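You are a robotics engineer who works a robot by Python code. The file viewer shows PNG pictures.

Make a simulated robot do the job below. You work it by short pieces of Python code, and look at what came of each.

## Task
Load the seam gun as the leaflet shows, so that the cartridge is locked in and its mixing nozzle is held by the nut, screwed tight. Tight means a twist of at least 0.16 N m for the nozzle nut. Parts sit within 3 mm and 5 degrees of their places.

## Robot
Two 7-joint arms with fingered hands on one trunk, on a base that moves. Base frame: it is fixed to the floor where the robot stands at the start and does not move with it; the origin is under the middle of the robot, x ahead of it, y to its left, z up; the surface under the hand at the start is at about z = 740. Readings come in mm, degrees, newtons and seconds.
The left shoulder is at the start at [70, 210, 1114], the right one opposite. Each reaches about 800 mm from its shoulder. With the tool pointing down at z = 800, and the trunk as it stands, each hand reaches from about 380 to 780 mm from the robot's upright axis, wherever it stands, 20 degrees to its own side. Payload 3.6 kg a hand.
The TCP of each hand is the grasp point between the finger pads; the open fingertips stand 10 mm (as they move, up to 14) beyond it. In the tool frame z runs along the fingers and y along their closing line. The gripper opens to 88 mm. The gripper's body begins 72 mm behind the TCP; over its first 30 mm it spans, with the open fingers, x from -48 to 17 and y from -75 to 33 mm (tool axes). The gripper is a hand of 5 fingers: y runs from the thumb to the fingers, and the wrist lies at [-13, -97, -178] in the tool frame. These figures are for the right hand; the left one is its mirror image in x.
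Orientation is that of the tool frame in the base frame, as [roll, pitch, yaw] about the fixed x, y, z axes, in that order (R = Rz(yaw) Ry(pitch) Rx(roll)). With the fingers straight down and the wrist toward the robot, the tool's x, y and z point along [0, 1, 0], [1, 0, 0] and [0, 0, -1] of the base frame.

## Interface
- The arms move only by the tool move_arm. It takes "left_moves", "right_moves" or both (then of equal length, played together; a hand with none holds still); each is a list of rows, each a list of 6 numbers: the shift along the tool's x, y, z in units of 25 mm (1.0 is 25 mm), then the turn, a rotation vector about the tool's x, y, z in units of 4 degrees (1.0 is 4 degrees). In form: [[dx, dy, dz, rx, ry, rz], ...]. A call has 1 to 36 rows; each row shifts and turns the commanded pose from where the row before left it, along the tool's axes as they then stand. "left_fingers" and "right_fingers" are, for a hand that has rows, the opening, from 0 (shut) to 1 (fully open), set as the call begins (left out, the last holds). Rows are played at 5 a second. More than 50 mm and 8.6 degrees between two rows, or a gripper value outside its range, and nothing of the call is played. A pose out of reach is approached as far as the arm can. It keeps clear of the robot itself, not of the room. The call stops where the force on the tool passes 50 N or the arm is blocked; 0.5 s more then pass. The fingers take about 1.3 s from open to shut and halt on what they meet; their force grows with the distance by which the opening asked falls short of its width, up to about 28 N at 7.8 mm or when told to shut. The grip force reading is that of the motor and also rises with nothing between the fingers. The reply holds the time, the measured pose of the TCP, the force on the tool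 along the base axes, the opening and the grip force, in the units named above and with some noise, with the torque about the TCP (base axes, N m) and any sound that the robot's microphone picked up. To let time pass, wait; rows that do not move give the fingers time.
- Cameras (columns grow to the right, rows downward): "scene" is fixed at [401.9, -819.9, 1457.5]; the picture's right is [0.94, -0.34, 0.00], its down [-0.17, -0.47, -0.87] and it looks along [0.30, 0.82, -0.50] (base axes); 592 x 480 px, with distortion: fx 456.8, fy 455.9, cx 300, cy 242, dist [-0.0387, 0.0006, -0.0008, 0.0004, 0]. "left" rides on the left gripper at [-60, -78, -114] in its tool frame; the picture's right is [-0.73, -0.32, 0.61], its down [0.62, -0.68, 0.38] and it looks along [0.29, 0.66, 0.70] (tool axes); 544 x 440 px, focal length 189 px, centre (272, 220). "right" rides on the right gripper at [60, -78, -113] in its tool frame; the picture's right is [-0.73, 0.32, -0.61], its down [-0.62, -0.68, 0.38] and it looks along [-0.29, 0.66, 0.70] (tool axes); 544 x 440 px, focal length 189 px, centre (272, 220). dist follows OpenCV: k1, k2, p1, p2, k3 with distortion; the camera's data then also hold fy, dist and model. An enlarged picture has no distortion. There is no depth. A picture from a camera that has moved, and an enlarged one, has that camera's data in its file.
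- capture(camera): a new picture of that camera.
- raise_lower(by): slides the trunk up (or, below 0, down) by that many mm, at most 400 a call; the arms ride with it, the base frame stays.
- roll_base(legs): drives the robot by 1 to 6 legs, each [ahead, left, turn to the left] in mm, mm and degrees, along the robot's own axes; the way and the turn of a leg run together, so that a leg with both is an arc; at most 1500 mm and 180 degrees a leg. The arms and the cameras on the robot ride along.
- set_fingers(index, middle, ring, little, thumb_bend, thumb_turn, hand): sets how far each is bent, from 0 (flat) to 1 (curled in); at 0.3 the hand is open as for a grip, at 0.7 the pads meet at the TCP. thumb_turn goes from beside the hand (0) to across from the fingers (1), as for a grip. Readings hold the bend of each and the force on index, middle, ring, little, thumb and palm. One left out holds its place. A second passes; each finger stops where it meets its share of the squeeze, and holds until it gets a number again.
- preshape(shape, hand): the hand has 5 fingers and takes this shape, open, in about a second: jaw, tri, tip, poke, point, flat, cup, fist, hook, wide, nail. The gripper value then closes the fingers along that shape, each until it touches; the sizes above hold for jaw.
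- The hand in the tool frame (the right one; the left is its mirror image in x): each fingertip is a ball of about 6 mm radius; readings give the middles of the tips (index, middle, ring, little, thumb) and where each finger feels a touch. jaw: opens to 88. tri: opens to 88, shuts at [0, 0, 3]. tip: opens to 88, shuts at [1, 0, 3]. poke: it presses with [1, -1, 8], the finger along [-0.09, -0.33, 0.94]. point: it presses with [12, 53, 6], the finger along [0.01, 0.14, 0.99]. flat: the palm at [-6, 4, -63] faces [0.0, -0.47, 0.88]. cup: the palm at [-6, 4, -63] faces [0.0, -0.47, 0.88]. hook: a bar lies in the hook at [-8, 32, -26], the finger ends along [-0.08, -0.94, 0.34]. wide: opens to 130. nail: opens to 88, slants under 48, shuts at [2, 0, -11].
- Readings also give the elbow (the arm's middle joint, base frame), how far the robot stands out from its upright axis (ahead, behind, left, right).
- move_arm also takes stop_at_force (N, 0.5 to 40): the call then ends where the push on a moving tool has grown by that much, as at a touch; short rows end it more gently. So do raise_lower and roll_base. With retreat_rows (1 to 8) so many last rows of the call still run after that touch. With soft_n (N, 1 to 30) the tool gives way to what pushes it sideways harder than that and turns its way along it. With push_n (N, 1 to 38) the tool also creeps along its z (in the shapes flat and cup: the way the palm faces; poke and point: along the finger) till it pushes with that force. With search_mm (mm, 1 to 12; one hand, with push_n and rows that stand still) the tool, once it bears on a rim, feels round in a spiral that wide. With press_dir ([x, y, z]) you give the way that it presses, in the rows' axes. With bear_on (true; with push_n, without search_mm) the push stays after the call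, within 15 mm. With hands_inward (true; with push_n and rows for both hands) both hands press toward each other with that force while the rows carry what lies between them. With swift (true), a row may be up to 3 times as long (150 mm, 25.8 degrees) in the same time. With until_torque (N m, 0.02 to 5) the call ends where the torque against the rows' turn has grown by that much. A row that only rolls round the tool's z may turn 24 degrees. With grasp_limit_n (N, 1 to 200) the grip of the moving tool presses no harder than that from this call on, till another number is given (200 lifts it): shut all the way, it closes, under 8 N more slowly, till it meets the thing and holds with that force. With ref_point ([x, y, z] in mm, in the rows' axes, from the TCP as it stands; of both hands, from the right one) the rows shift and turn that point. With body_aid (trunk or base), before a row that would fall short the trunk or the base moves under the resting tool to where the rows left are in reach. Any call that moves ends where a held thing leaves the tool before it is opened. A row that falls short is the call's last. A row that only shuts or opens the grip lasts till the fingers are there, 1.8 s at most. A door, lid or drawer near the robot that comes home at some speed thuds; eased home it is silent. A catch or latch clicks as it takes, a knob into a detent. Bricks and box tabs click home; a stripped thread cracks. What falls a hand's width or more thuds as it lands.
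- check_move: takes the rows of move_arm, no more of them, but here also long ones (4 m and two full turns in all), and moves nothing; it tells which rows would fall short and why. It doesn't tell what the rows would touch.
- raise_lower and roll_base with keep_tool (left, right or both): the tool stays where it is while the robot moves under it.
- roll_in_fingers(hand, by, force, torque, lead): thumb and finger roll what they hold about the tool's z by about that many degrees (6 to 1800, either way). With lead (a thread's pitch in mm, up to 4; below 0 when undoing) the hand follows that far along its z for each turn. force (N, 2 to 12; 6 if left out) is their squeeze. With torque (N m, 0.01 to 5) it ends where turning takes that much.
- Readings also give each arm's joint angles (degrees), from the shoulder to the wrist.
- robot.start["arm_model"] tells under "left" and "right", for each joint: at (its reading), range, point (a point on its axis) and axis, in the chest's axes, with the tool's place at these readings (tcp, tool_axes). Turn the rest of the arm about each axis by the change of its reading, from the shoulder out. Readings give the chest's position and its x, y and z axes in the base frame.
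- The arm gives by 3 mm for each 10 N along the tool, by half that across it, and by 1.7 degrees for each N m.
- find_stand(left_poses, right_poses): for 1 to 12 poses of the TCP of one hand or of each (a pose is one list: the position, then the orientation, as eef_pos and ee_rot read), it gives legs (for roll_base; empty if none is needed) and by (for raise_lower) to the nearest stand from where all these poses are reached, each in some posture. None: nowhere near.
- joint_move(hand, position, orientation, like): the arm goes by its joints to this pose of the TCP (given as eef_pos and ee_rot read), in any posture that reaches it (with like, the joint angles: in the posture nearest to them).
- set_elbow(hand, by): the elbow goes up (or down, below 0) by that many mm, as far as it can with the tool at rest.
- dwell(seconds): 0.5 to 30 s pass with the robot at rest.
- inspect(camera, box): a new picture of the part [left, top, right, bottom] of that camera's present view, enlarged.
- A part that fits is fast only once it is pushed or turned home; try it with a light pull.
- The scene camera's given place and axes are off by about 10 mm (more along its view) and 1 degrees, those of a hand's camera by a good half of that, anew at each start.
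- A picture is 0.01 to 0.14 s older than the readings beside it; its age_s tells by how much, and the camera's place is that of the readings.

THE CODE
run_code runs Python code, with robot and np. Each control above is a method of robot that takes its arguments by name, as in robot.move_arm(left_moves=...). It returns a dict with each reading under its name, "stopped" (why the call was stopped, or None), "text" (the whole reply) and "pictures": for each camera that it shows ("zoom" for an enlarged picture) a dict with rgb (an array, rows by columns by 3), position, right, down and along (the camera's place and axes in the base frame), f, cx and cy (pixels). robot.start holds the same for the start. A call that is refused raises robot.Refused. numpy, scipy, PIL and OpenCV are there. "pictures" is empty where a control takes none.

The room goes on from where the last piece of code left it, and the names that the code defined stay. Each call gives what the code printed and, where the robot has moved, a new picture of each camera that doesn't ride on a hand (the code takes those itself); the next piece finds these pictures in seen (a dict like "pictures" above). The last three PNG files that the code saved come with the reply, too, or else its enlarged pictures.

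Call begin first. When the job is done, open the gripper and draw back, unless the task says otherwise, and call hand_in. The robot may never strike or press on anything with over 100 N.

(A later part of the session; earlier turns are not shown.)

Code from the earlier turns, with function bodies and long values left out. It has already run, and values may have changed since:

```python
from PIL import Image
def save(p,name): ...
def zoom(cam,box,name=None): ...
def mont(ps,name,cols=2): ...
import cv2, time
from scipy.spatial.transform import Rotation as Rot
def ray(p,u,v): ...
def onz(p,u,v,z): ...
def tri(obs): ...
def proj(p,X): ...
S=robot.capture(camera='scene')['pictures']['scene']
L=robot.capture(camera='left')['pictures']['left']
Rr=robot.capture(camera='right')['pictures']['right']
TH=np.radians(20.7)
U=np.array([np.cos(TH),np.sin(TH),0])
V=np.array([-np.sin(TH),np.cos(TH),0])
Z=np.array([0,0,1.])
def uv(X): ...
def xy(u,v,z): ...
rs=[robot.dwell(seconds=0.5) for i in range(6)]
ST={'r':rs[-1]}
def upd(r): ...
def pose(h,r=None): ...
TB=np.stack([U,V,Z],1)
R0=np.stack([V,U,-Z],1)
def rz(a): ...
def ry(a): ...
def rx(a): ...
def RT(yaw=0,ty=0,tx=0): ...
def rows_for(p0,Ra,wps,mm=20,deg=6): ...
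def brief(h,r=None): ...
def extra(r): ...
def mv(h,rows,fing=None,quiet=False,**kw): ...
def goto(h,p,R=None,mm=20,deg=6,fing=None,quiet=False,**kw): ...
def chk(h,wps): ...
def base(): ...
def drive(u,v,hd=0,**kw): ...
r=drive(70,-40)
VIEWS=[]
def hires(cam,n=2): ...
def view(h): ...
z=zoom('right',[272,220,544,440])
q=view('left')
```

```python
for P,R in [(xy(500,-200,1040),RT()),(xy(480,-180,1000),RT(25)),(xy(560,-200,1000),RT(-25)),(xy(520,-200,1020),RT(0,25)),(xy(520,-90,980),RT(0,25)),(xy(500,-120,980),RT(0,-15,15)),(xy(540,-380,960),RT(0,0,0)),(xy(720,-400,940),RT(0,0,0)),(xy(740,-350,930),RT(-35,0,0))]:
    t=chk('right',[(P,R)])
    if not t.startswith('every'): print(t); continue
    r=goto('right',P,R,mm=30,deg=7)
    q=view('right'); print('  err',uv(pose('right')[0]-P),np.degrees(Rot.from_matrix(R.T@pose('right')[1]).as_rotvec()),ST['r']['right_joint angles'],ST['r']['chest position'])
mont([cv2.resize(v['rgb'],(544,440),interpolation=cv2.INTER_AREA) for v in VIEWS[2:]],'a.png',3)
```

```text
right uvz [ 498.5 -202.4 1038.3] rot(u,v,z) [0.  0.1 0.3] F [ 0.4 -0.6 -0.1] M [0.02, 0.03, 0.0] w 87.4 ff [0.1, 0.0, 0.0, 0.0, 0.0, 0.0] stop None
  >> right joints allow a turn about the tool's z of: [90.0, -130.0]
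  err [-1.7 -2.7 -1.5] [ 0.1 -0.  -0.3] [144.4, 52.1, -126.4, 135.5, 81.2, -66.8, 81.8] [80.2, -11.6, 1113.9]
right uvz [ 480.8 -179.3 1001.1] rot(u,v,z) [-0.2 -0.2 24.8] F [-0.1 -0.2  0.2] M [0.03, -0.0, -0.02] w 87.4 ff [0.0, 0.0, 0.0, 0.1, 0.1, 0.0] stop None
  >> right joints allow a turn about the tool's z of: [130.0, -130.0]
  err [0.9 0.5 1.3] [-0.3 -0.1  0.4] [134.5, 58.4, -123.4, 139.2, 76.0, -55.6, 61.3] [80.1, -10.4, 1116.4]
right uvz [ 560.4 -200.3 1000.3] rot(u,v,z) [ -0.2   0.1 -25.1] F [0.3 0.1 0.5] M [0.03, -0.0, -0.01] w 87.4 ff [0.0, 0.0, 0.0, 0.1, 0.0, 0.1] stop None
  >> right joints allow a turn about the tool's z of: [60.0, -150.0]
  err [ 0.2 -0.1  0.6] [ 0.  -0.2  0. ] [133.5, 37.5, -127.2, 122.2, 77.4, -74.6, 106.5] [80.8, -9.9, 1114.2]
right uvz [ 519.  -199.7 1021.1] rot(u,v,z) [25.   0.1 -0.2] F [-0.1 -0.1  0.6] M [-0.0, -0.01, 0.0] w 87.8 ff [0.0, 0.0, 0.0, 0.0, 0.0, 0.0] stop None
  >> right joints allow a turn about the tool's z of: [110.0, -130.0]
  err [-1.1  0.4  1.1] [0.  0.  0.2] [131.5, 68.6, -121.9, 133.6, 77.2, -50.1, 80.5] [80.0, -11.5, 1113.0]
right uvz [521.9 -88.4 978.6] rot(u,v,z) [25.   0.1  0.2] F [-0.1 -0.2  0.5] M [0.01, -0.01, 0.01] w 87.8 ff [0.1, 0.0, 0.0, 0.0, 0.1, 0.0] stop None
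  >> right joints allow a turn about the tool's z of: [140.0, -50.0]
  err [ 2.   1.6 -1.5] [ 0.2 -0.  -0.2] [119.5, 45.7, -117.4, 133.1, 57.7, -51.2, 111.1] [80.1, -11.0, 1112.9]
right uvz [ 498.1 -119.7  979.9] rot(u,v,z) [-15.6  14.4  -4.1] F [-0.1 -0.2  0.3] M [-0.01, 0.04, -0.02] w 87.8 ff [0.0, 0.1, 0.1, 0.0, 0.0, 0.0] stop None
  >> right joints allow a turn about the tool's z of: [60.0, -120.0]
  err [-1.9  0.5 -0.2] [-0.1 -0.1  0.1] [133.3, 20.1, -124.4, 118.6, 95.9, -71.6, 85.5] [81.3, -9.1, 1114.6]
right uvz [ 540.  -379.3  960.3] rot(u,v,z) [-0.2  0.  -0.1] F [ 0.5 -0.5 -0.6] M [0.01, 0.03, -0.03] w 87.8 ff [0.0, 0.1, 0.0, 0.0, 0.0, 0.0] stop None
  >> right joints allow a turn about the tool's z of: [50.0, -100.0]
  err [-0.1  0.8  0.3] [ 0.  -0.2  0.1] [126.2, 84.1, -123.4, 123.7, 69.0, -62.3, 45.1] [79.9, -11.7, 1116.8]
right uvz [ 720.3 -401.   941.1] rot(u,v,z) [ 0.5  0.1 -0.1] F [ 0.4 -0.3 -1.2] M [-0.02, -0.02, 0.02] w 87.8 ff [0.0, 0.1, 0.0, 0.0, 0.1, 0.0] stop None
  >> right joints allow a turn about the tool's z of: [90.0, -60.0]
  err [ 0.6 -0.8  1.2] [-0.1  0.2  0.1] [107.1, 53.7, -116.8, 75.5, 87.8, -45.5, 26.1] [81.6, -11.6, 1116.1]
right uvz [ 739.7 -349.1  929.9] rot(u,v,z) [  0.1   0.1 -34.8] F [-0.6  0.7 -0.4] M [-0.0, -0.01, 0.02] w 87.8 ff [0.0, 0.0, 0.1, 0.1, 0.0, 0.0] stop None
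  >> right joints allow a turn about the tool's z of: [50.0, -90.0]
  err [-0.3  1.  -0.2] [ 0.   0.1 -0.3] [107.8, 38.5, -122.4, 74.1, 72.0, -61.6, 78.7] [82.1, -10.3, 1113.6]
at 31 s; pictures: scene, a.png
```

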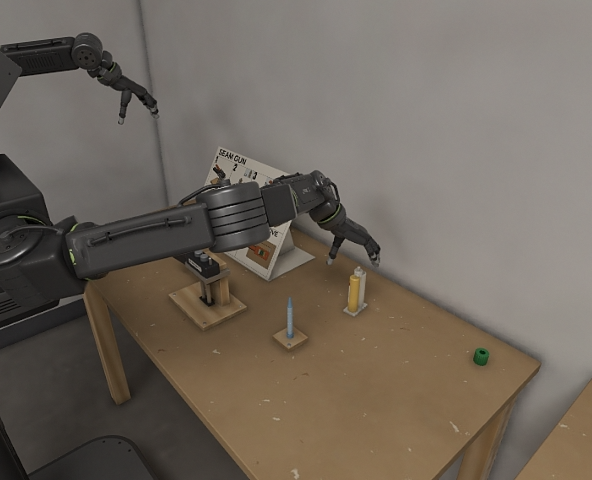

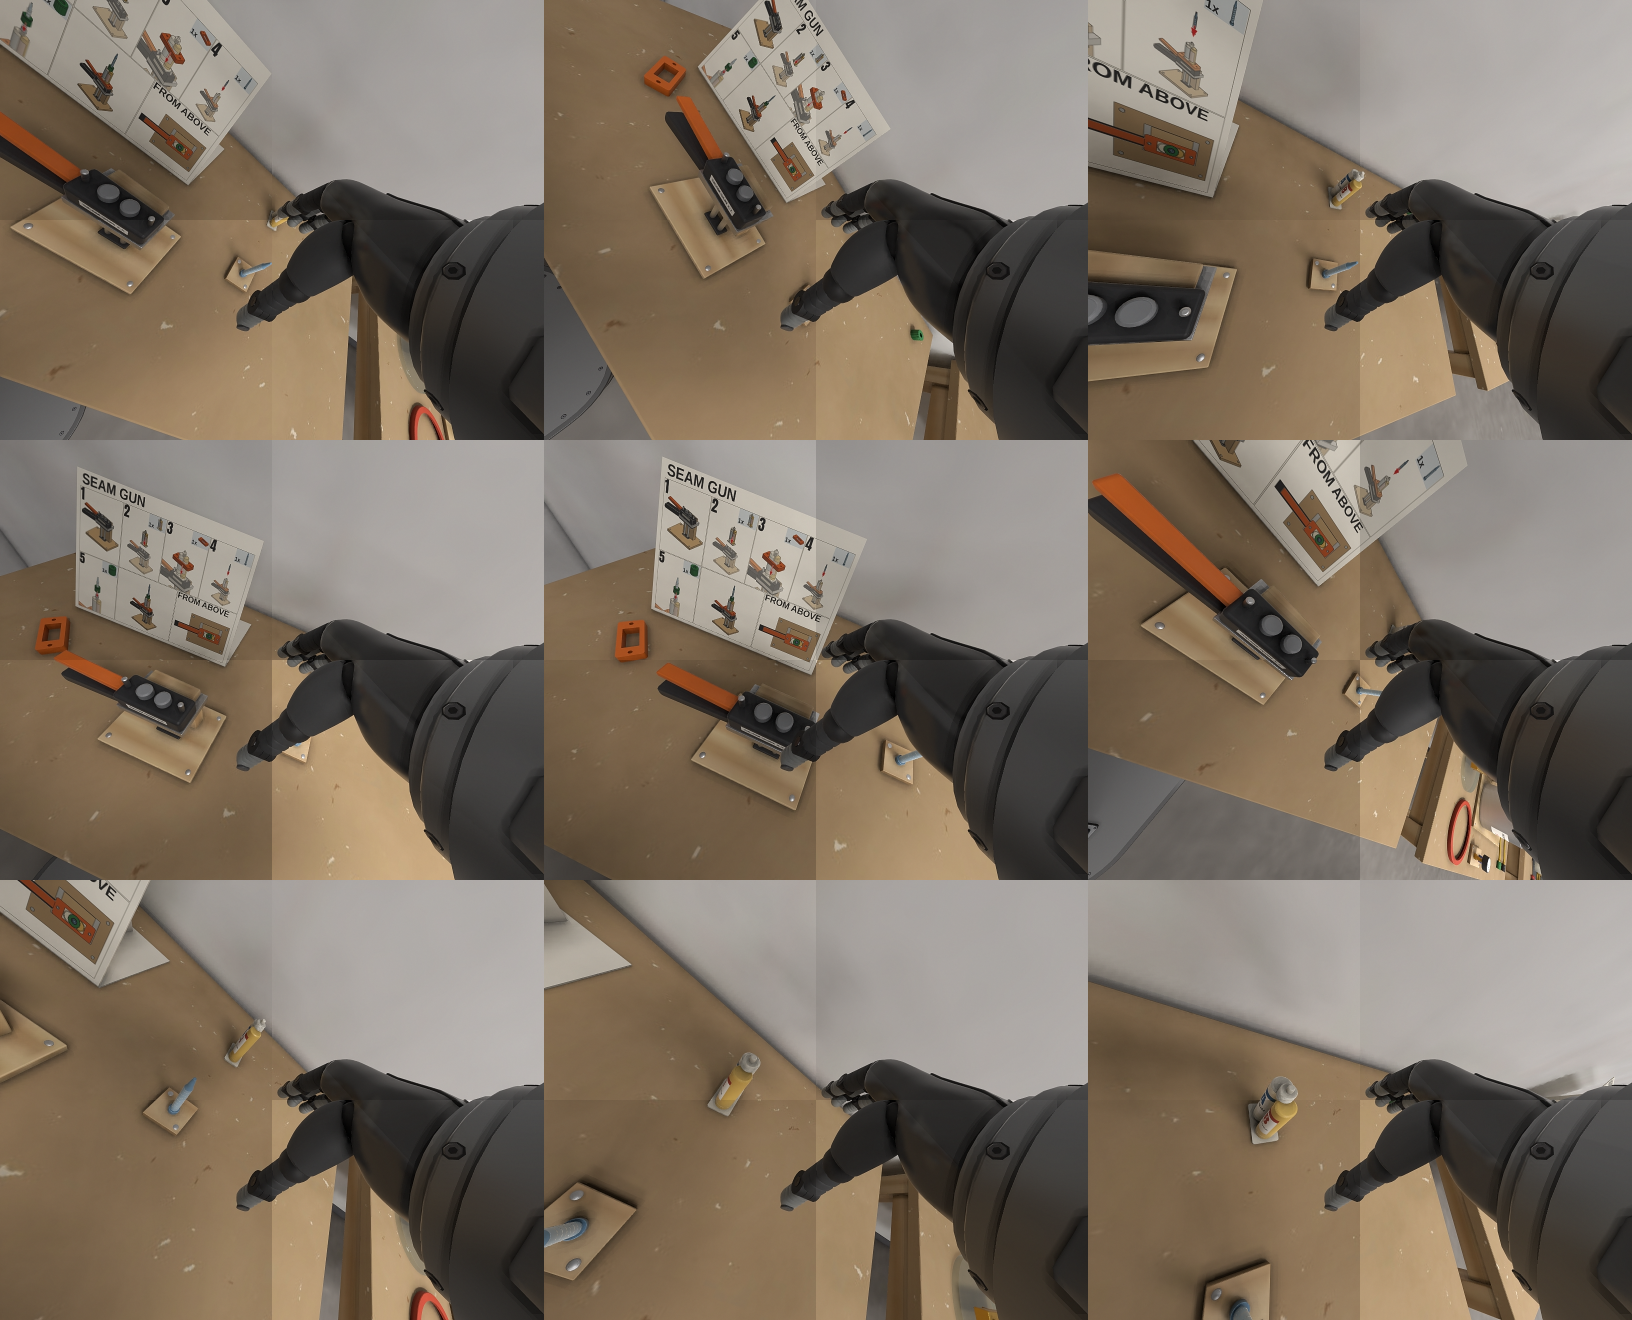

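```python
from scipy.optimize import least_squares
def ortho(p):
    A=np.stack([p['right'],p['down'],p['along']],1).astype(float); u_,s_,vt=np.linalg.svd(A); return u_@vt
CAL={'right':np.zeros(6),'left':np.zeros(6),'scene':np.zeros(6)}
def fix(p,cam=None,d=None):
    cam=cam or p['cam']; d=CAL[cam] if d is None else d
    A=ortho(p); q=dict(p); q['position']=np.array(p['position'],float)+A@d[:3]; B=A@Rot.from_rotvec(np.radians(d[3:])).as_matrix()
    q['right'],q['down'],q['along']=B.T; return q
def projN(p,X):
    d=X-np.array(p['position']); z=d@np.array(p['along'])
    z=np.where(z<1,np.nan,z)
    return np.stack([p['cx']+p['f']*(d@np.array(p['right']))/z-0.5,p['cy']+p['f']*(d@np.array(p['down']))/z-0.5],-1)
def raysN(p,px):
    d=np.array(p['along'])+((px[:,:1]+0.5-p['cx'])/p['f'])*np.array(p['right'])+((px[:,1:]+0.5-p['cy'])/p['f'])*np.array(p['down'])
    return d/np.linalg.norm(d,axis=1,keepdims=True)
def rect(p,O,ex,ey,w,h,s):
    a,b=np.meshgrid(np.arange(w)*s,np.arange(h)*s); X=O+a[...,None]*ex+b[...,None]*ey
    m=np.nan_to_num(projN(p,X),nan=-10).astype(np.float32)
    return cv2.remap(np.asarray(p['rgb']).astype(np.uint8),m[...,0],m[...,1],cv2.INTER_LINEAR),m
def hires_scene(n=4):
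    p=robot.capture(camera='scene')['pictures']['scene']; H,W=p['rgb'].shape[:2]
    out=np.zeros((H*n,W*n,3),np.uint8); f=456.8*n; cx=300*n; cy=242*n; got=np.zeros((H*n,W*n),bool)
    for i in range(n):
        for j in range(n):
            z=zoom('scene',[int(j*W/n),int(i*H/n),int((j+1)*W/n),int((i+1)*H/n)])
            s=f/z['f']; M=np.array([[s,0,cx-s*z['cx']+0.5*s-0.5],[0,s,cy-s*z['cy']+0.5*s-0.5]])
            w=cv2.warpAffine(np.asarray(z['rgb']).astype(np.uint8),M,(W*n,H*n),flags=cv2.INTER_LINEAR)
            m=cv2.warpAffine(np.ones(z['rgb'].shape[:2],np.uint8)*255,M,(W*n,H*n),flags=cv2.INTER_LINEAR)>250
            out[m]=w[m]
    q={k:v for k,v in z.items() if k!='rgb'}; q.update(rgb=out,f=f,cx=cx,cy=cy,cam='scene'); return q
# leaflet corners
A_=xy(672,346,742);B_=xy(697.6,-60.6,742);C_=xy(841,-65.7,1007)
lx=(B_-A_)/np.linalg.norm(B_-A_); ly=(B_-C_); ly-=lx*(ly@lx); ly/=np.linalg.norm(ly)
PL={'table':(xy(950,560,740),-V,-U,1280,620,1.0),'leaf':(A_-ly*320-lx*20,lx,ly,640,480,0.7)}
rv=[v for v in VIEWS if v['cam']=='right']
mont([rect(fix(v),*PL['table'])[0][::2,::2] for v in rv],'a.png',2)
mont([rect(fix(v),*PL['leaf'])[0][::2,::2] for v in rv],'b.png',4)
```

```text
at 31 s; pictures: a.png, b.png
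```

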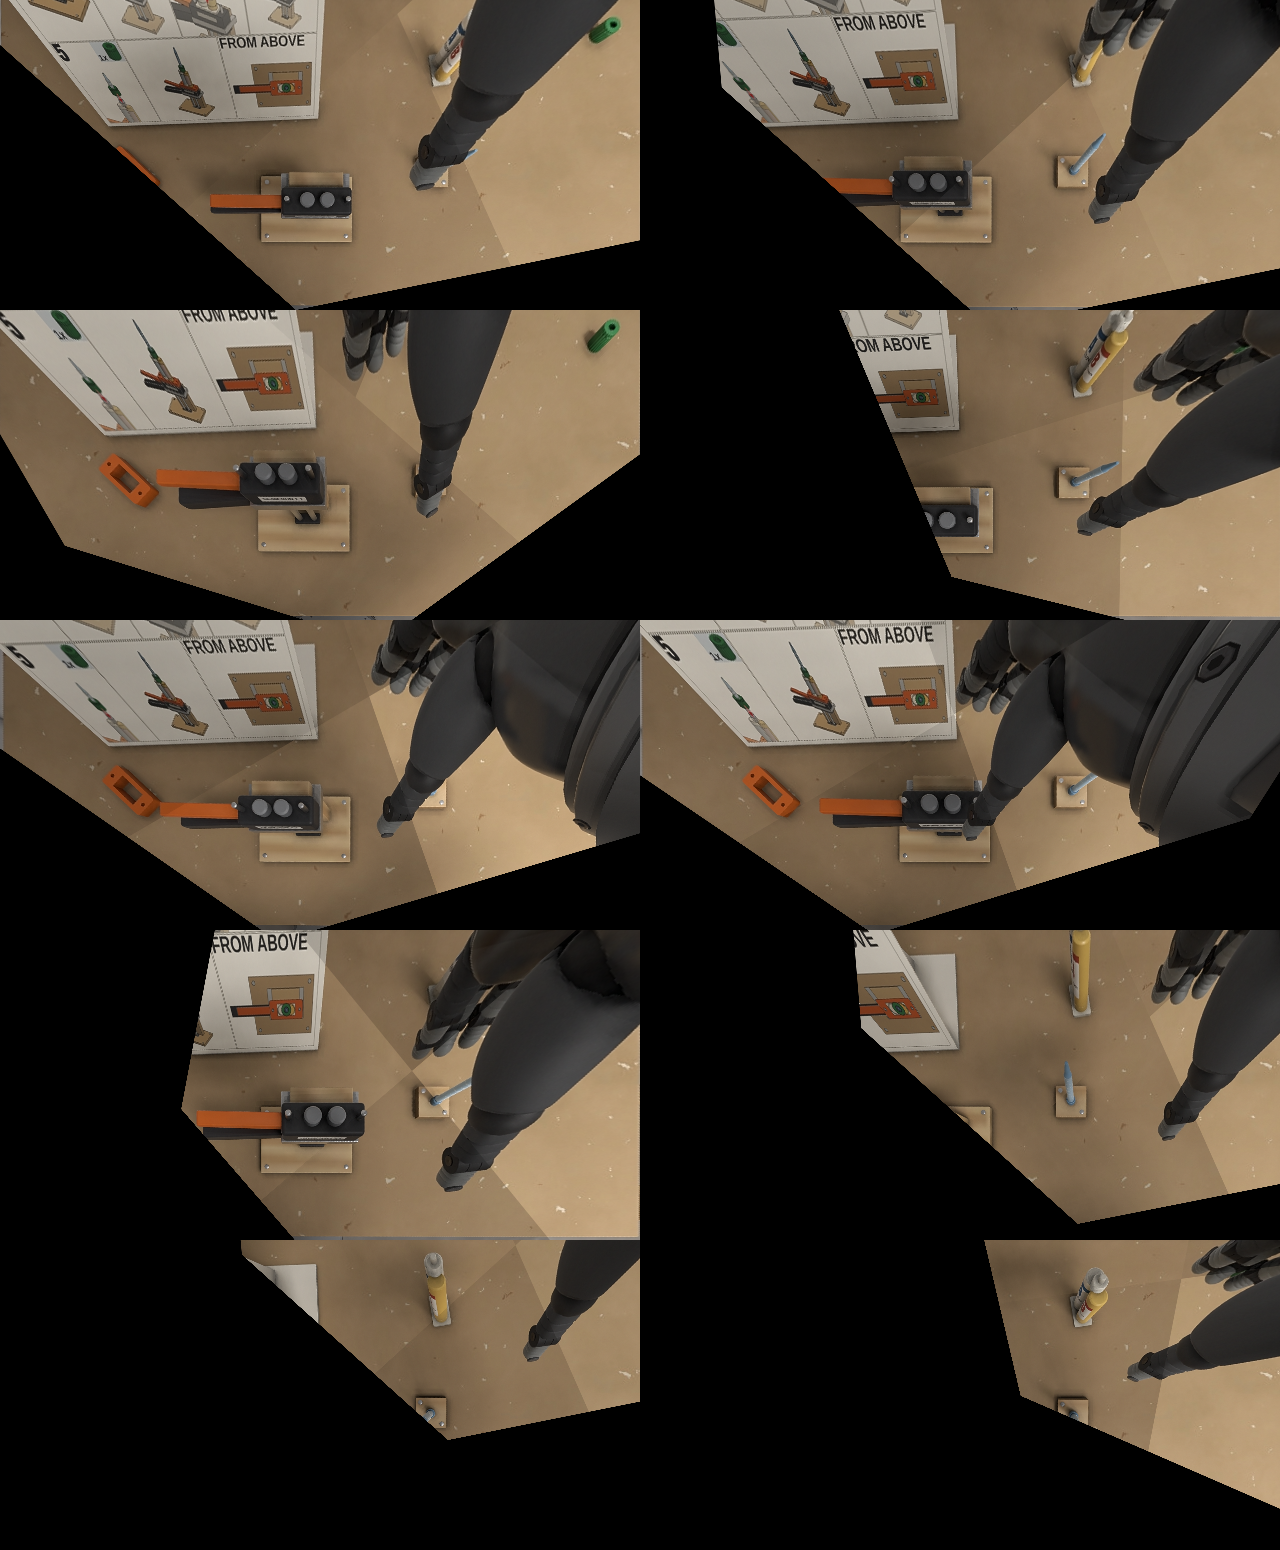

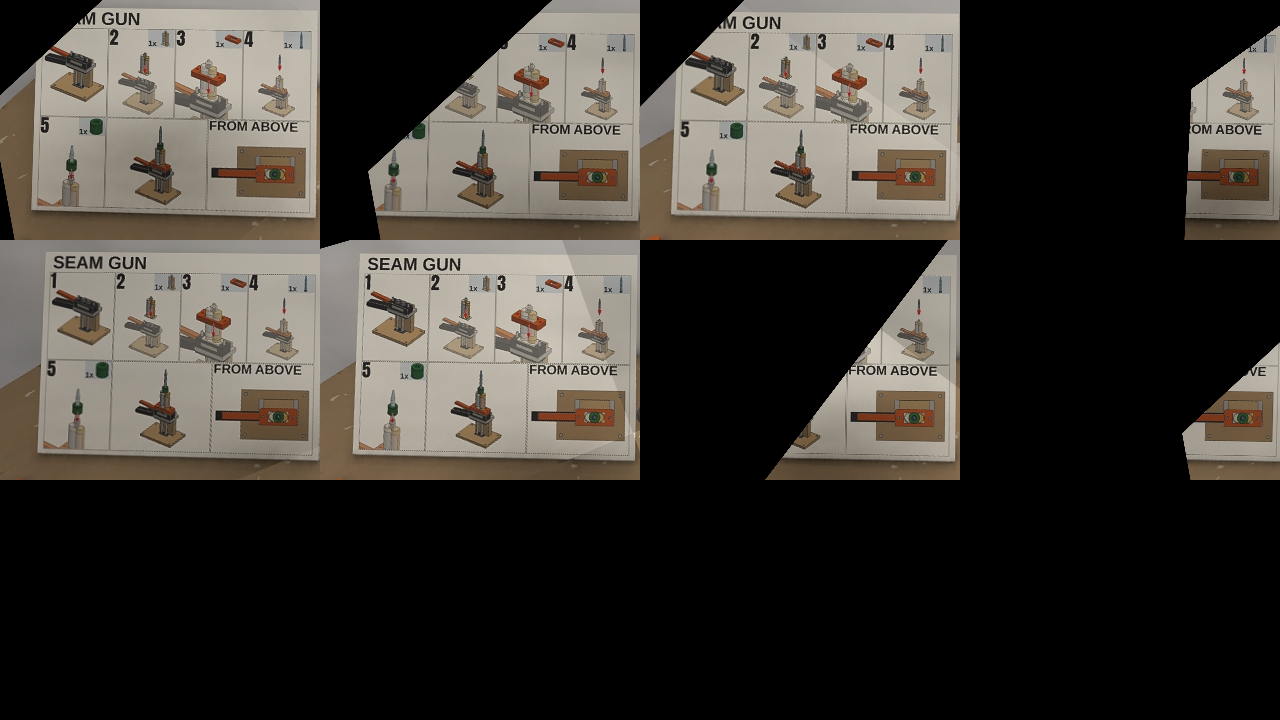

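```python
SH=hires_scene(4); SH['tcp']=None
def prep(p,pl):
    im,m=rect(fix(p),*PL[pl]); H,W=p['rgb'].shape[:2]
    ok=(m[...,0]>2)&(m[...,0]<W-3)&(m[...,1]>2)&(m[...,1]<H-3)
    f=im.astype(np.float32)+1; g=np.log(f.mean(2))
    if pl=='table':
        b=cv2.GaussianBlur(f,(0,0),2); rb=b[...,0]/b[...,2]; rg=b[...,0]/b[...,1]
        ok&=(rb>1.25)&(rb<2.3)&(rg<1.45)&(rg>1.08)
        ok=cv2.morphologyEx(ok.astype(np.uint8),cv2.MORPH_CLOSE,np.ones((9,9),np.uint8))>0
    ok=cv2.erode(ok.astype(np.uint8),np.ones((27,27),np.uint8))>0
    hp=cv2.GaussianBlur(g,(0,0),1.0)-cv2.GaussianBlur(g,(0,0),5)
    return hp,ok,m
def samp(m,x,y): return cv2.getRectSubPix(np.ascontiguousarray(m[...,0]),(1,1),(float(x),float(y)))[0,0],cv2.getRectSubPix(np.ascontiguousarray(m[...,1]),(1,1),(float(x),float(y)))[0,0]
def match(Pa,Pb,sr=22,hw=11,thr=0.8):
    ha,oa,ma=Pa; hb,ob,mb=Pb; both=(oa&ob).astype(np.uint8)
    if both.sum()<500: return []
    pts=cv2.goodFeaturesToTrack(ha,120,0.02,12,mask=both,blockSize=7); out=[]
    if pts is None: return []
    H,W=ha.shape; mb0=np.ascontiguousarray(mb[...,0]); mb1=np.ascontiguousarray(mb[...,1])
    for x,y in pts[:,0].astype(int):
        if x<hw+sr or y<hw+sr or x>=W-hw-sr or y>=H-hw-sr: continue
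        t=ha[y-hw:y+hw+1,x-hw:x+hw+1]
        if t.std()<0.004: continue
        c=cv2.matchTemplate(hb[y-hw-sr:y+hw+sr+1,x-hw-sr:x+hw+sr+1],t,cv2.TM_CCOEFF_NORMED)
        j,i=np.unravel_index(c.argmax(),c.shape)
        if c[j,i]<thr or min(i,j)<1 or max(i,j)>2*sr-1: continue
        c2=c.copy(); c2[max(0,j-4):j+5,max(0,i-4):i+5]=-1
        if c2.max()>c[j,i]-0.12: continue
        dx=0.5*(c[j,i-1]-c[j,i+1])/(c[j,i-1]-2*c[j,i]+c[j,i+1]); dy=0.5*(c[j-1,i]-c[j+1,i])/(c[j-1,i]-2*c[j,i]+c[j+1,i])
        xb,yb=float(x+i-sr+dx),float(y+j-sr+dy)
        out.append(list(ma[y,x])+[cv2.getRectSubPix(mb0,(1,1),(xb,yb))[0,0],cv2.getRectSubPix(mb1,(1,1),(xb,yb))[0,0]])
    return out
def allmatch(vs,sr=22):
    M=[]
    for pl in PL:
        Ps=[prep(v,pl) for v in vs]
        for a in range(len(vs)):
            for b in range(a+1,len(vs)):
                m=match(Ps[a],Ps[b],sr)
                if len(m)>=3: M.append((pl,a,b,np.array(m,float)))
    return M
PLP=np.zeros(6)
def planes(x):
    nl=np.cross(lx,ly); 
    return {'table':(Z+x[1]*1e-3*U+x[2]*1e-3*V,xy(600,-100,740+x[0])),'leaf':(nl+x[4]*1e-3*lx+x[5]*1e-3*ly,A_+lx*200-ly*150+nl*x[3])}
def pert(q,d):
    q=dict(q); dR=Rot.from_rotvec(np.radians(d[3:])).as_matrix(); c=q['tcp'][0]
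    q['position']=c+d[:3]+dR@(q['position']-c)
    for k in ('right','down','along'): q[k]=dR@q[k]
    return q
def BA(vs,M,per=True,sp=0.7,sa=0.12):
    n=len(vs); cams=['right','left','scene']
    def unpack(x):
        qs=[]
        for i,v in enumerate(vs):
            k=cams.index(v['cam']); q=fix(v,d=x[6*k:6*k+6])
            if per and v['cam']!='scene': q=pert(q,x[24+6*i:30+6*i])
            qs.append(q)
        return qs,planes(x[18:24])
    def res(x,raw=False):
        qs,pls=unpack(x); out=[]
        for pl,a,b,m in M:
            nn,O=pls[pl]; d=raysN(qs[a],m[:,:2]); o=qs[a]['position']; X=o+d*(((O-o)@nn)/(d@nn))[:,None]
            d2=raysN(qs[b],m[:,2:]); o2=qs[b]['position']; X2=o2+d2*(((O-o2)@nn)/(d2@nn))[:,None]
            e=(X-X2); ex,ey=PL[pl][1:3]; out.append(np.stack([e@ex,e@ey],1))
        if raw: return out
        r=np.concatenate(out).ravel()/0.5
        r=np.sign(r)*np.sqrt(np.log1p(r*r))*0.6
        pr=[x[:12]/np.tile([5,5,5,.7,.7,.7],2),x[12:18]/np.array([10,10,20,1,1,1]),x[18:24]/np.array([5,.5,.5,30,100,100])]
        if per: pr.append(x[24:]/np.tile([sp]*3+[sa]*3,n))
        return np.concatenate([r]+pr)
    x0=np.concatenate([CAL['right'],CAL['left'],CAL['scene'],PLP]+([np.zeros(6*n)] if per else []))
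    s=least_squares(res,x0,x_scale='jac',max_nfev=40)
    e=np.linalg.norm(np.concatenate(res(s.x,True)),axis=1)
    print('n',len(e),'median',np.median(e).round(2),'p80',np.percentile(e,80).round(2))
    return s.x,unpack(s.x)[0]
vs=VIEWS+[SH]
t0=time.time(); M=allmatch(vs,26); print(len(M),sum(len(m[3]) for m in M),time.time()-t0)
x,qs=BA(vs,M,per=False); print(np.round(x.reshape(-1,6),2).tolist(),time.time()-t0)
CAL['right'],CAL['left'],CAL['scene'],PLP=x[:6],x[6:12],x[12:18],x[18:24]
```

```text
105 3277 6.88463282585144
n 3277 median 0.75 p80 1.22
[[-0.48, 0.48, -7.1, -0.16, -0.43, 0.1], [4.7, 2.85, 6.11, 0.44, -0.03, -0.34], [2.75, 4.01, -31.34, 0.43, 0.63, 0.12], [-2.56, 0.2, -2.44, 14.71, 19.76, 26.68]] 17.600432634353638
at 31 s; pictures: 148_zoom.png, 149_zoom.png, 150_zoom.png
```

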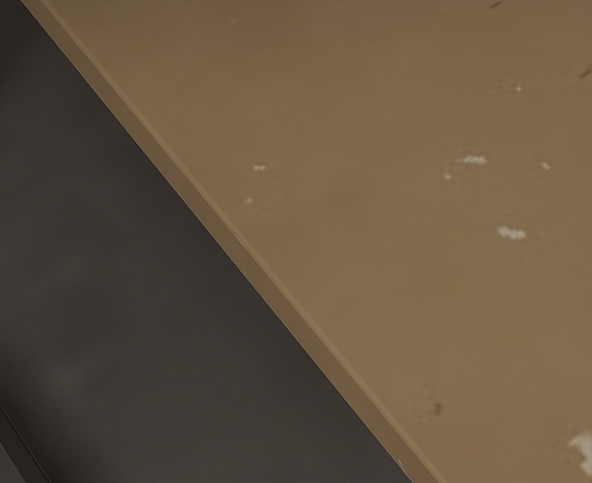

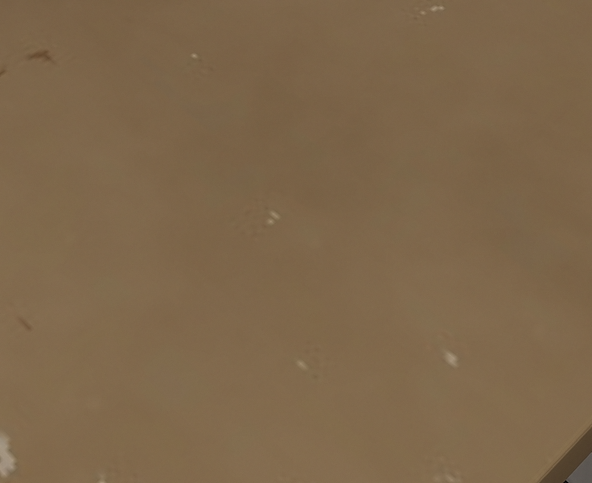

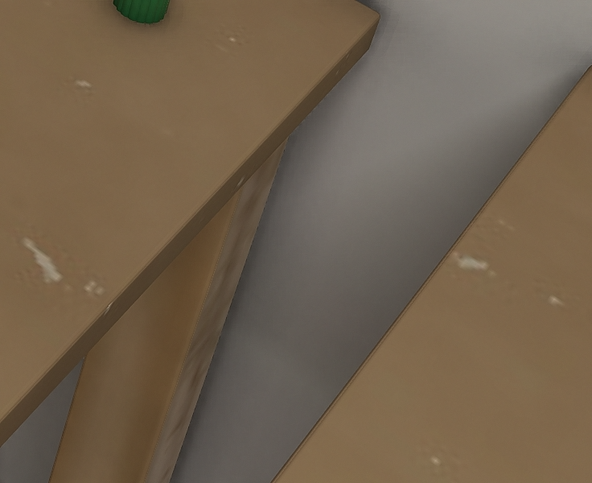

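```python
nl=np.cross(lx,ly); nn,O=planes(PLP)['leaf']; nn=nn/np.linalg.norm(nn)
O0=PL['leaf'][0]; O1=O0-nn*((O0-O)@nn); lx1=lx-nn*(lx@nn); lx1/=np.linalg.norm(lx1); ly1=np.cross(nn,lx1)
PL['leaf']=(O1,lx1,ly1,640,480,0.7); PL['table']=(xy(950,560,738),-V,-U,1280,620,1.0)
M=allmatch(vs,8); print(len(M),sum(len(m[3]) for m in M))
t0=time.time()
x,qs=BA(vs,M,per=True); 
for row in np.round(x.reshape(-1,6),2): print(row.tolist())
print(time.time()-t0)
Image.new('RGB',(8,8)).save('a.png')
```

```text
107 4096
n 4096 median 0.1 p80 0.22
[-0.95, -0.69, -7.24, -0.21, -0.18, 0.01]
[2.8, 1.55, 9.25, 0.39, 0.35, -0.46]
[1.27, 0.52, -29.49, 0.31, 0.75, 0.06]
[-1.38, 0.07, -0.12, 15.98, 22.36, 29.74]
[-0.04, 0.38, 0.28, -0.02, -0.04, 0.04]
[0.06, 0.06, -0.17, -0.01, -0.01, -0.0]
[0.33, 0.61, -0.66, 0.08, -0.07, -0.05]
[-0.19, -0.11, -0.44, -0.05, 0.06, -0.08]
[-0.69, 0.37, 0.62, -0.04, -0.02, -0.02]
[0.19, 0.25, 0.62, -0.02, -0.0, 0.11]
[0.24, -0.44, 0.12, -0.01, 0.05, 0.0]
[0.34, -0.76, -0.39, -0.03, -0.05, 0.02]
[0.14, -0.16, -0.48, 0.06, -0.0, -0.01]
[-0.02, -0.08, 0.51, 0.03, 0.0, -0.0]
[-0.38, -0.07, 0.0, -0.01, 0.05, 0.05]
[0.0, 0.0, 0.0, 0.0, 0.0, 0.0]
20.541640043258667
at 31 s; pictures: a.png
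```

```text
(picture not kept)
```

```python
CAL['right'],CAL['left'],CAL['scene'],PLP=x[:6].copy(),x[6:12].copy(),x[12:18].copy(),x[18:24].copy()
QS=qs; ZT=738.6
def P2(p,X): return projN(p,np.array(X,float))
def virt(q,X,s=4,w=500,h=500):
    X=np.array(X,float); d=X-q['position']; D=np.linalg.norm(d); a=d/D
    r=np.cross(a,Z)
    r=r/np.linalg.norm(r) if np.linalg.norm(r)>0.05 else -V-a*(-V@a)
    r/=np.linalg.norm(r); dn=np.cross(a,r)
    v={'position':q['position'],'right':r,'down':dn,'along':a,'f':s*D,'cx':w/2+.5,'cy':h/2+.5}
    im,_=rect(q,X-r*w/2/s-dn*h/2/s,r,dn,w,h,1/s); v['rgb']=im; return v
def shot(cam,X,half=60,d=None):
    p=robot.capture(camera=cam)['pictures'][cam]; p['cam']=cam; q=fix(p); X=np.array(X,float)
    dd=X-q['position']; a=dd/np.linalg.norm(dd); r=np.cross(a,Z); r/=np.linalg.norm(r); dn=np.cross(a,r)
    c=np.array([proj(q,X+half*(i*r+j*dn)) for i,j in [(1,1),(1,-1),(-1,1),(-1,-1)]])
    H,W=p['rgb'].shape[:2]; b=[max(0,int(c[:,0].min())),max(0,int(c[:,1].min())),min(W,int(c[:,0].max())+1),min(H,int(c[:,1].max())+1)]
    z=zoom(cam,b); z['cam']=cam
    if cam!='scene': z['tcp']=pose(cam)
    return fix(z)
def T3(obs):
    A=np.zeros((3,3)); b=np.zeros(3); rs=[]
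    for p,u,v in obs:
        o=p['position']; d=raysN(p,np.array([[u,v]],float))[0]; Mx=np.eye(3)-np.outer(d,d); A+=Mx; b+=Mx@o; rs.append((o,Mx))
    X=np.linalg.solve(A,b); return uv(X),[round(float(np.linalg.norm(Mx@(X-o))),1) for o,Mx in rs]
def OZ(p,u,v,z):
    o=p['position']; d=raysN(p,np.array([[u,v]],float))[0]; return uv(o+d*(z-o[2])/d[2])
def circ(u,v,z,r,n=48): a=np.linspace(0,2*np.pi,n+1); return np.array([xy(u+r*np.cos(t),v+r*np.sin(t),z) for t in a])
def box(u,v,z,a,b,yaw=0):  # a: half length along v, b: half width along u
    return np.array([xy(u,v,z)+rz(yaw)@(i*a*V+j*b*U) for i,j in [(1,1),(1,-1),(-1,-1),(-1,1),(1,1)]])
def draw(v,curves,col=(0,255,0),grid=True):
    im=np.ascontiguousarray(v['rgb']).copy()
    for c in curves:
        px=P2(v,c)
        if np.isnan(px).any(): continue
        cv2.polylines(im,[np.round(px*16).astype(np.int32)],False,col,1,cv2.LINE_AA,4)
    if grid:
        for t in range(0,max(im.shape[:2]),50):
            cv2.line(im,(t,0),(t,6),(255,255,255)); cv2.line(im,(0,t),(6,t),(255,255,255))
            if t%100==0 and t: cv2.putText(im,str(t),(t-12,18),0,0.35,(255,255,255)); cv2.putText(im,str(t),(8,t+4),0,0.35,(255,255,255))
    return im
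Xc=xy(785,-305,800)
CV=[virt(q,Xc) for q in (shot('scene',Xc,70),QS[4],QS[8],QS[9],shot('right',Xc,70),shot('left',xy(785,-305,800),70) if False else QS[1])]
mont([draw(v,[]) for v in CV],'a.png',3)
Xg=xy(517,-55,880)
GV=[virt(q,Xg) for q in (SH,QS[0],QS[2],QS[3],QS[6],QS[7])]
mont([draw(v,[]) for v in GV],'b.png',3)
```

```text
at 31 s; pictures: a.png, b.png
```

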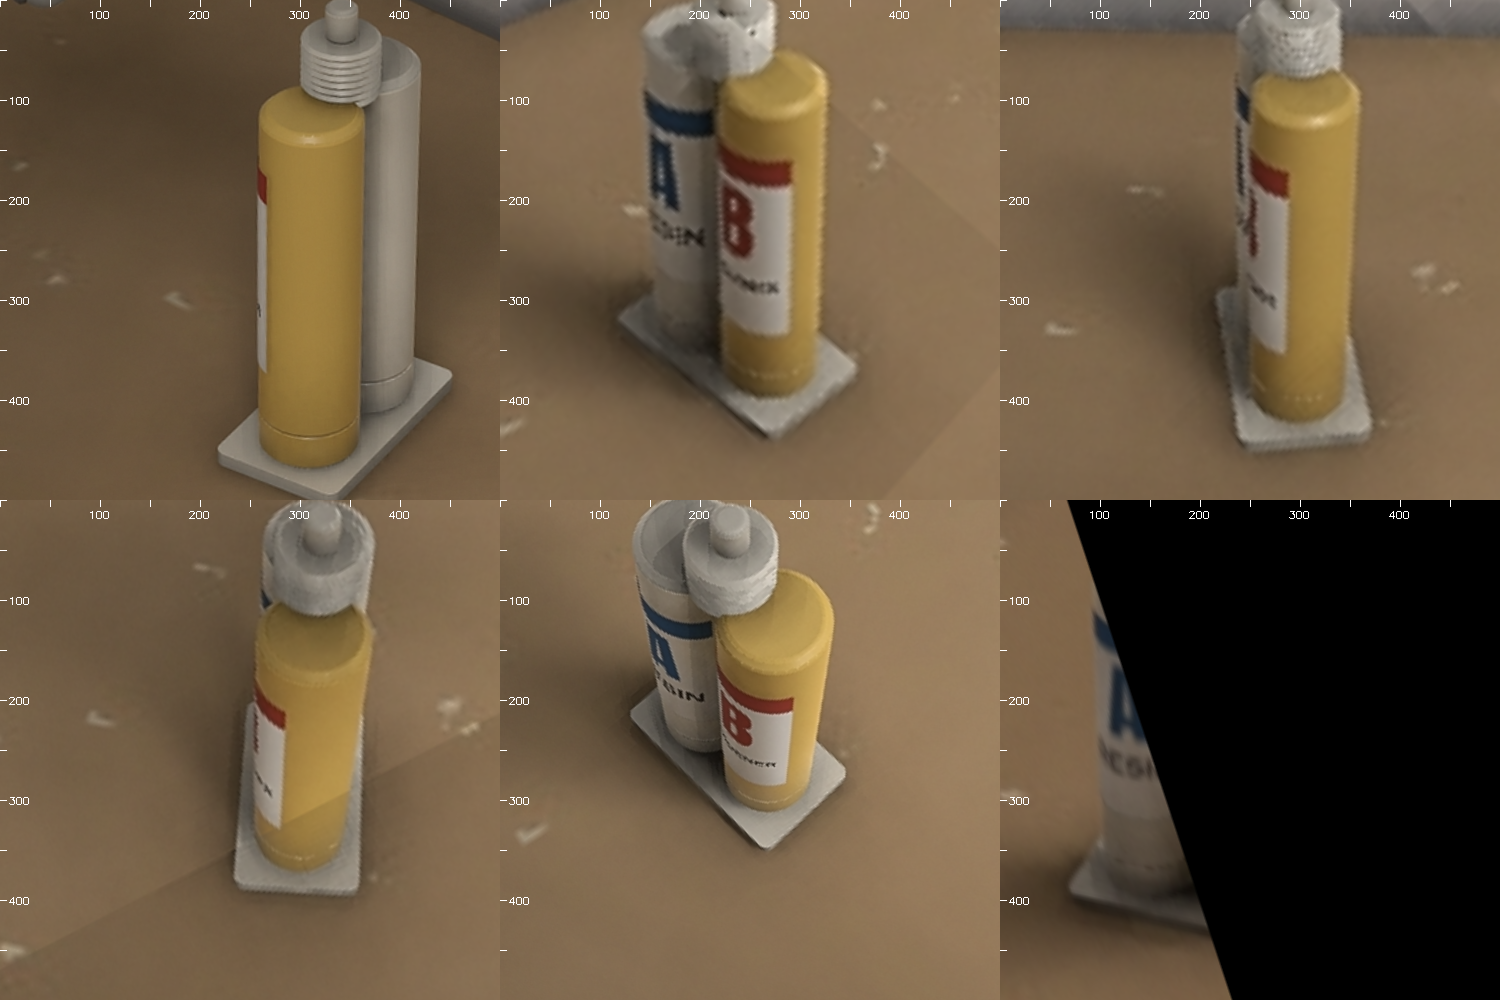

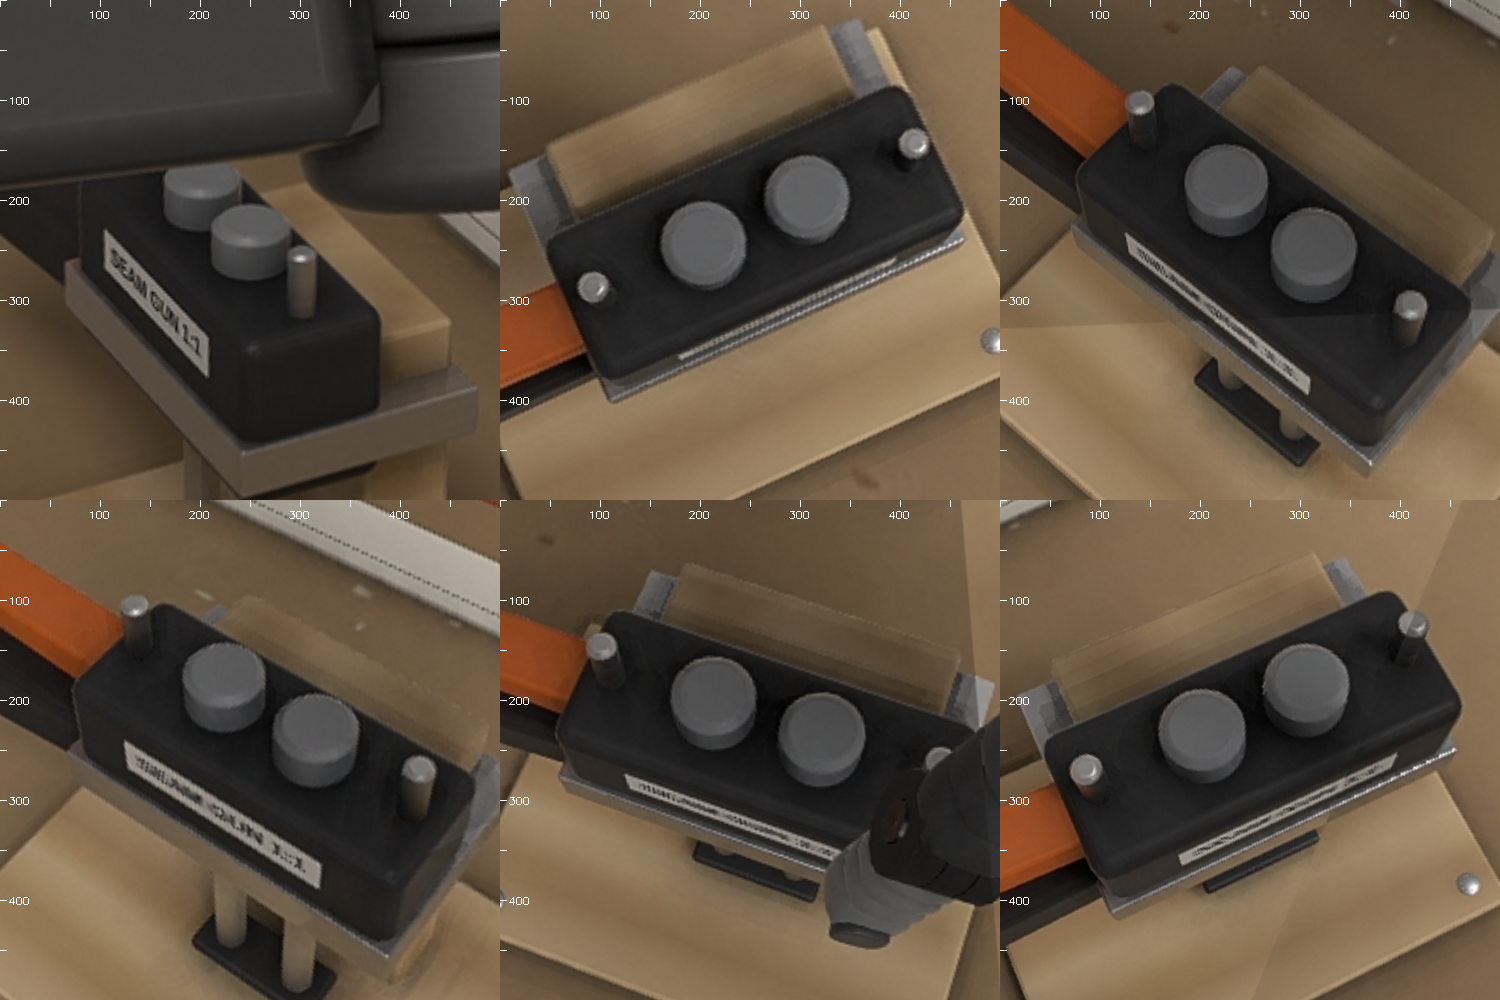

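```python
g=GV
print('pinL',T3([(g[1],93,286),(g[2],139,102),(g[3],134,105),(g[4],101,146),(g[5],85,268)]))
print('pinR',T3([(g[0],302,254),(g[1],413,143),(g[2],411,303),(g[3],419,267),(g[5],413,125)]))
print('pisL',T3([(g[1],203.5,242),(g[2],226,180),(g[3],224,175),(g[4],213,194),(g[5],202,227)]))
print('pisR',T3([(g[0],251,225),(g[1],307,196),(g[2],314,246),(g[3],316,227),(g[4],322,231),(g[5],307,182)]))
print('pinR base',T3([(g[0],302,312),(g[2],408,337),(g[3],416,315)]))
c=CV
print('spigot top',T3([(c[0],342,4),(c[3],322,18),(c[4],230,18)]))
print('yellow top',T3([(c[0],312,112),(c[1],275,83),(c[2],306,95),(c[3],314,138),(c[4],274,115)]))
print('flange',[OZ(c[0],*p,ZT+4) for p in [(216,446),(332,492),(455,372)]],[OZ(c[4],*p,ZT+4) for p in [(128,214),(266,351),(349,272)]],[OZ(c[3],*p,ZT+4) for p in [(233,385),(360,391)]])
```

```text
pinL (array([520.9, -16.9, 905.3]), [0.1, 0.1, 0.0, 0.1, 0.3])
pinR (array([518.2, -98. , 905.6]), [8.6, 2.3, 2.4, 2.2, 1.8])
pisL (array([520.7, -44.5, 898.8]), [0.1, 0.1, 0.3, 0.2, 0.3])
pisR (array([518.6, -71.1, 899.1]), [9.0, 1.9, 1.8, 1.7, 1.9, 1.7])
pinR base (array([ 515. , -100.7,  891.4]), [7.0, 4.1, 2.9])
spigot top (array([ 806.6, -315.7,  866.4]), [0.3, 0.7, 0.4])
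yellow top (array([ 793.3, -318. ,  842.1]), [0.6, 0.5, 0.4, 0.8, 1.2])
flange [array([ 774.9, -302.3,  742.6]), array([ 780. , -336.9,  742.6]), array([ 839.8, -328.4,  742.6])] [array([ 834.6, -293.6,  742.6]), array([ 773.8, -302.9,  742.6]), array([ 779.4, -338.1,  742.6])] [array([ 772.6, -302.8,  742.6]), array([ 778.8, -338.6,  742.6])]
at 31 s; pictures: none, as the robot has not moved
```

```python
g0=virt(QS[-1],Xg)
print('pinR',T3([(g[1],413,143),(g[2],411,303),(g[3],419,267),(g[5],413,125)]))
print('pisR',T3([(g[1],307,196),(g[2],314,246),(g[3],316,227),(g[4],322,231),(g[5],307,182)]))
def sil(q,u,v,z0,z1,r,ax=None):
    a=xy(u,v,z0); b=xy(u,v,z1) if ax is None else a+ax*(z1-z0); d=(a+b)/2-q['position']; n=np.cross(d,b-a); n/=np.linalg.norm(n)
    return [np.linspace(a+s*r*n,b+s*r*n,20) for s in (1,-1)]
def gunmodel(q,G):
    cs=[]; c=xy(G['u'],G['v'],0); ax=rz(G['yaw'])@V
    for s in (1,-1):
        p=uv(c+s*G['ps']*ax); cs+=[circ(p[0],p[1],G['zb'],G['pr']),circ(p[0],p[1],G['zp']-1.5,G['pr'])]
        p=uv(c+s*G['qs']*ax); cs+=[circ(p[0],p[1],G['zb'],3),circ(p[0],p[1],G['zq']-1,3)]
    cs.append(box(G['u'],G['v'],G['zb']-2,G['a'],G['b'],G['yaw']))
    return cs
G=dict(u=520.5,v=-58.0,yaw=-0.3,ps=13.5,qs=41,pr=10,zb=888.6,zp=898.8,zq=905.3,a=48,b=19)
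GV=[virt(q,xy(520,-58,890),5,560,460) for q in (QS[-1],QS[0],QS[2],QS[3],QS[6],QS[7])]
mont([draw(v,gunmodel(v,G)) for v in GV],'b.png',3)
def cartmodel(q,C):
    cs=[]; c=xy(C['u'],C['v'],0); ax=rz(C['yaw'])@V; z=C['z']
    for s in (1,-1):
        p=uv(c+s*13.5*ax); cs+=[circ(p[0],p[1],z+4,C['r']),circ(p[0],p[1],z+C['hb'],C['r'])]+sil(q,p[0],p[1],z+4,z+C['hb'],C['r'])
    cs+=[box(C['u'],C['v'],z+4,C['a'],C['b'],C['yaw']),circ(C['u'],C['v'],z+C['hn'],9.5),circ(C['u'],C['v'],z+C['hs'],4)]
    return cs
C=dict(u=806.6,v=-315.7,yaw=-81.3,z=ZT,r=12.5,hb=102,hn=118,hs=127,a=30.5,b=17.5)
Xc=xy(806,-316,805)
CV=[virt(q,Xc,4,400,600) for q in (shot('scene',Xc,80),QS[4],QS[8],QS[9],shot('right',Xc,80))]
mont([draw(v,cartmodel(v,C)) for v in CV],'a.png',5)
```

```text
pinR (array([520.5, -98.6, 905.5]), [0.0, 0.2, 0.2, 0.4])
pisR (array([520.5, -71.5, 898.9]), [0.1, 0.1, 0.0, 0.2, 0.1])
at 31 s; pictures: b.png, a.png
```

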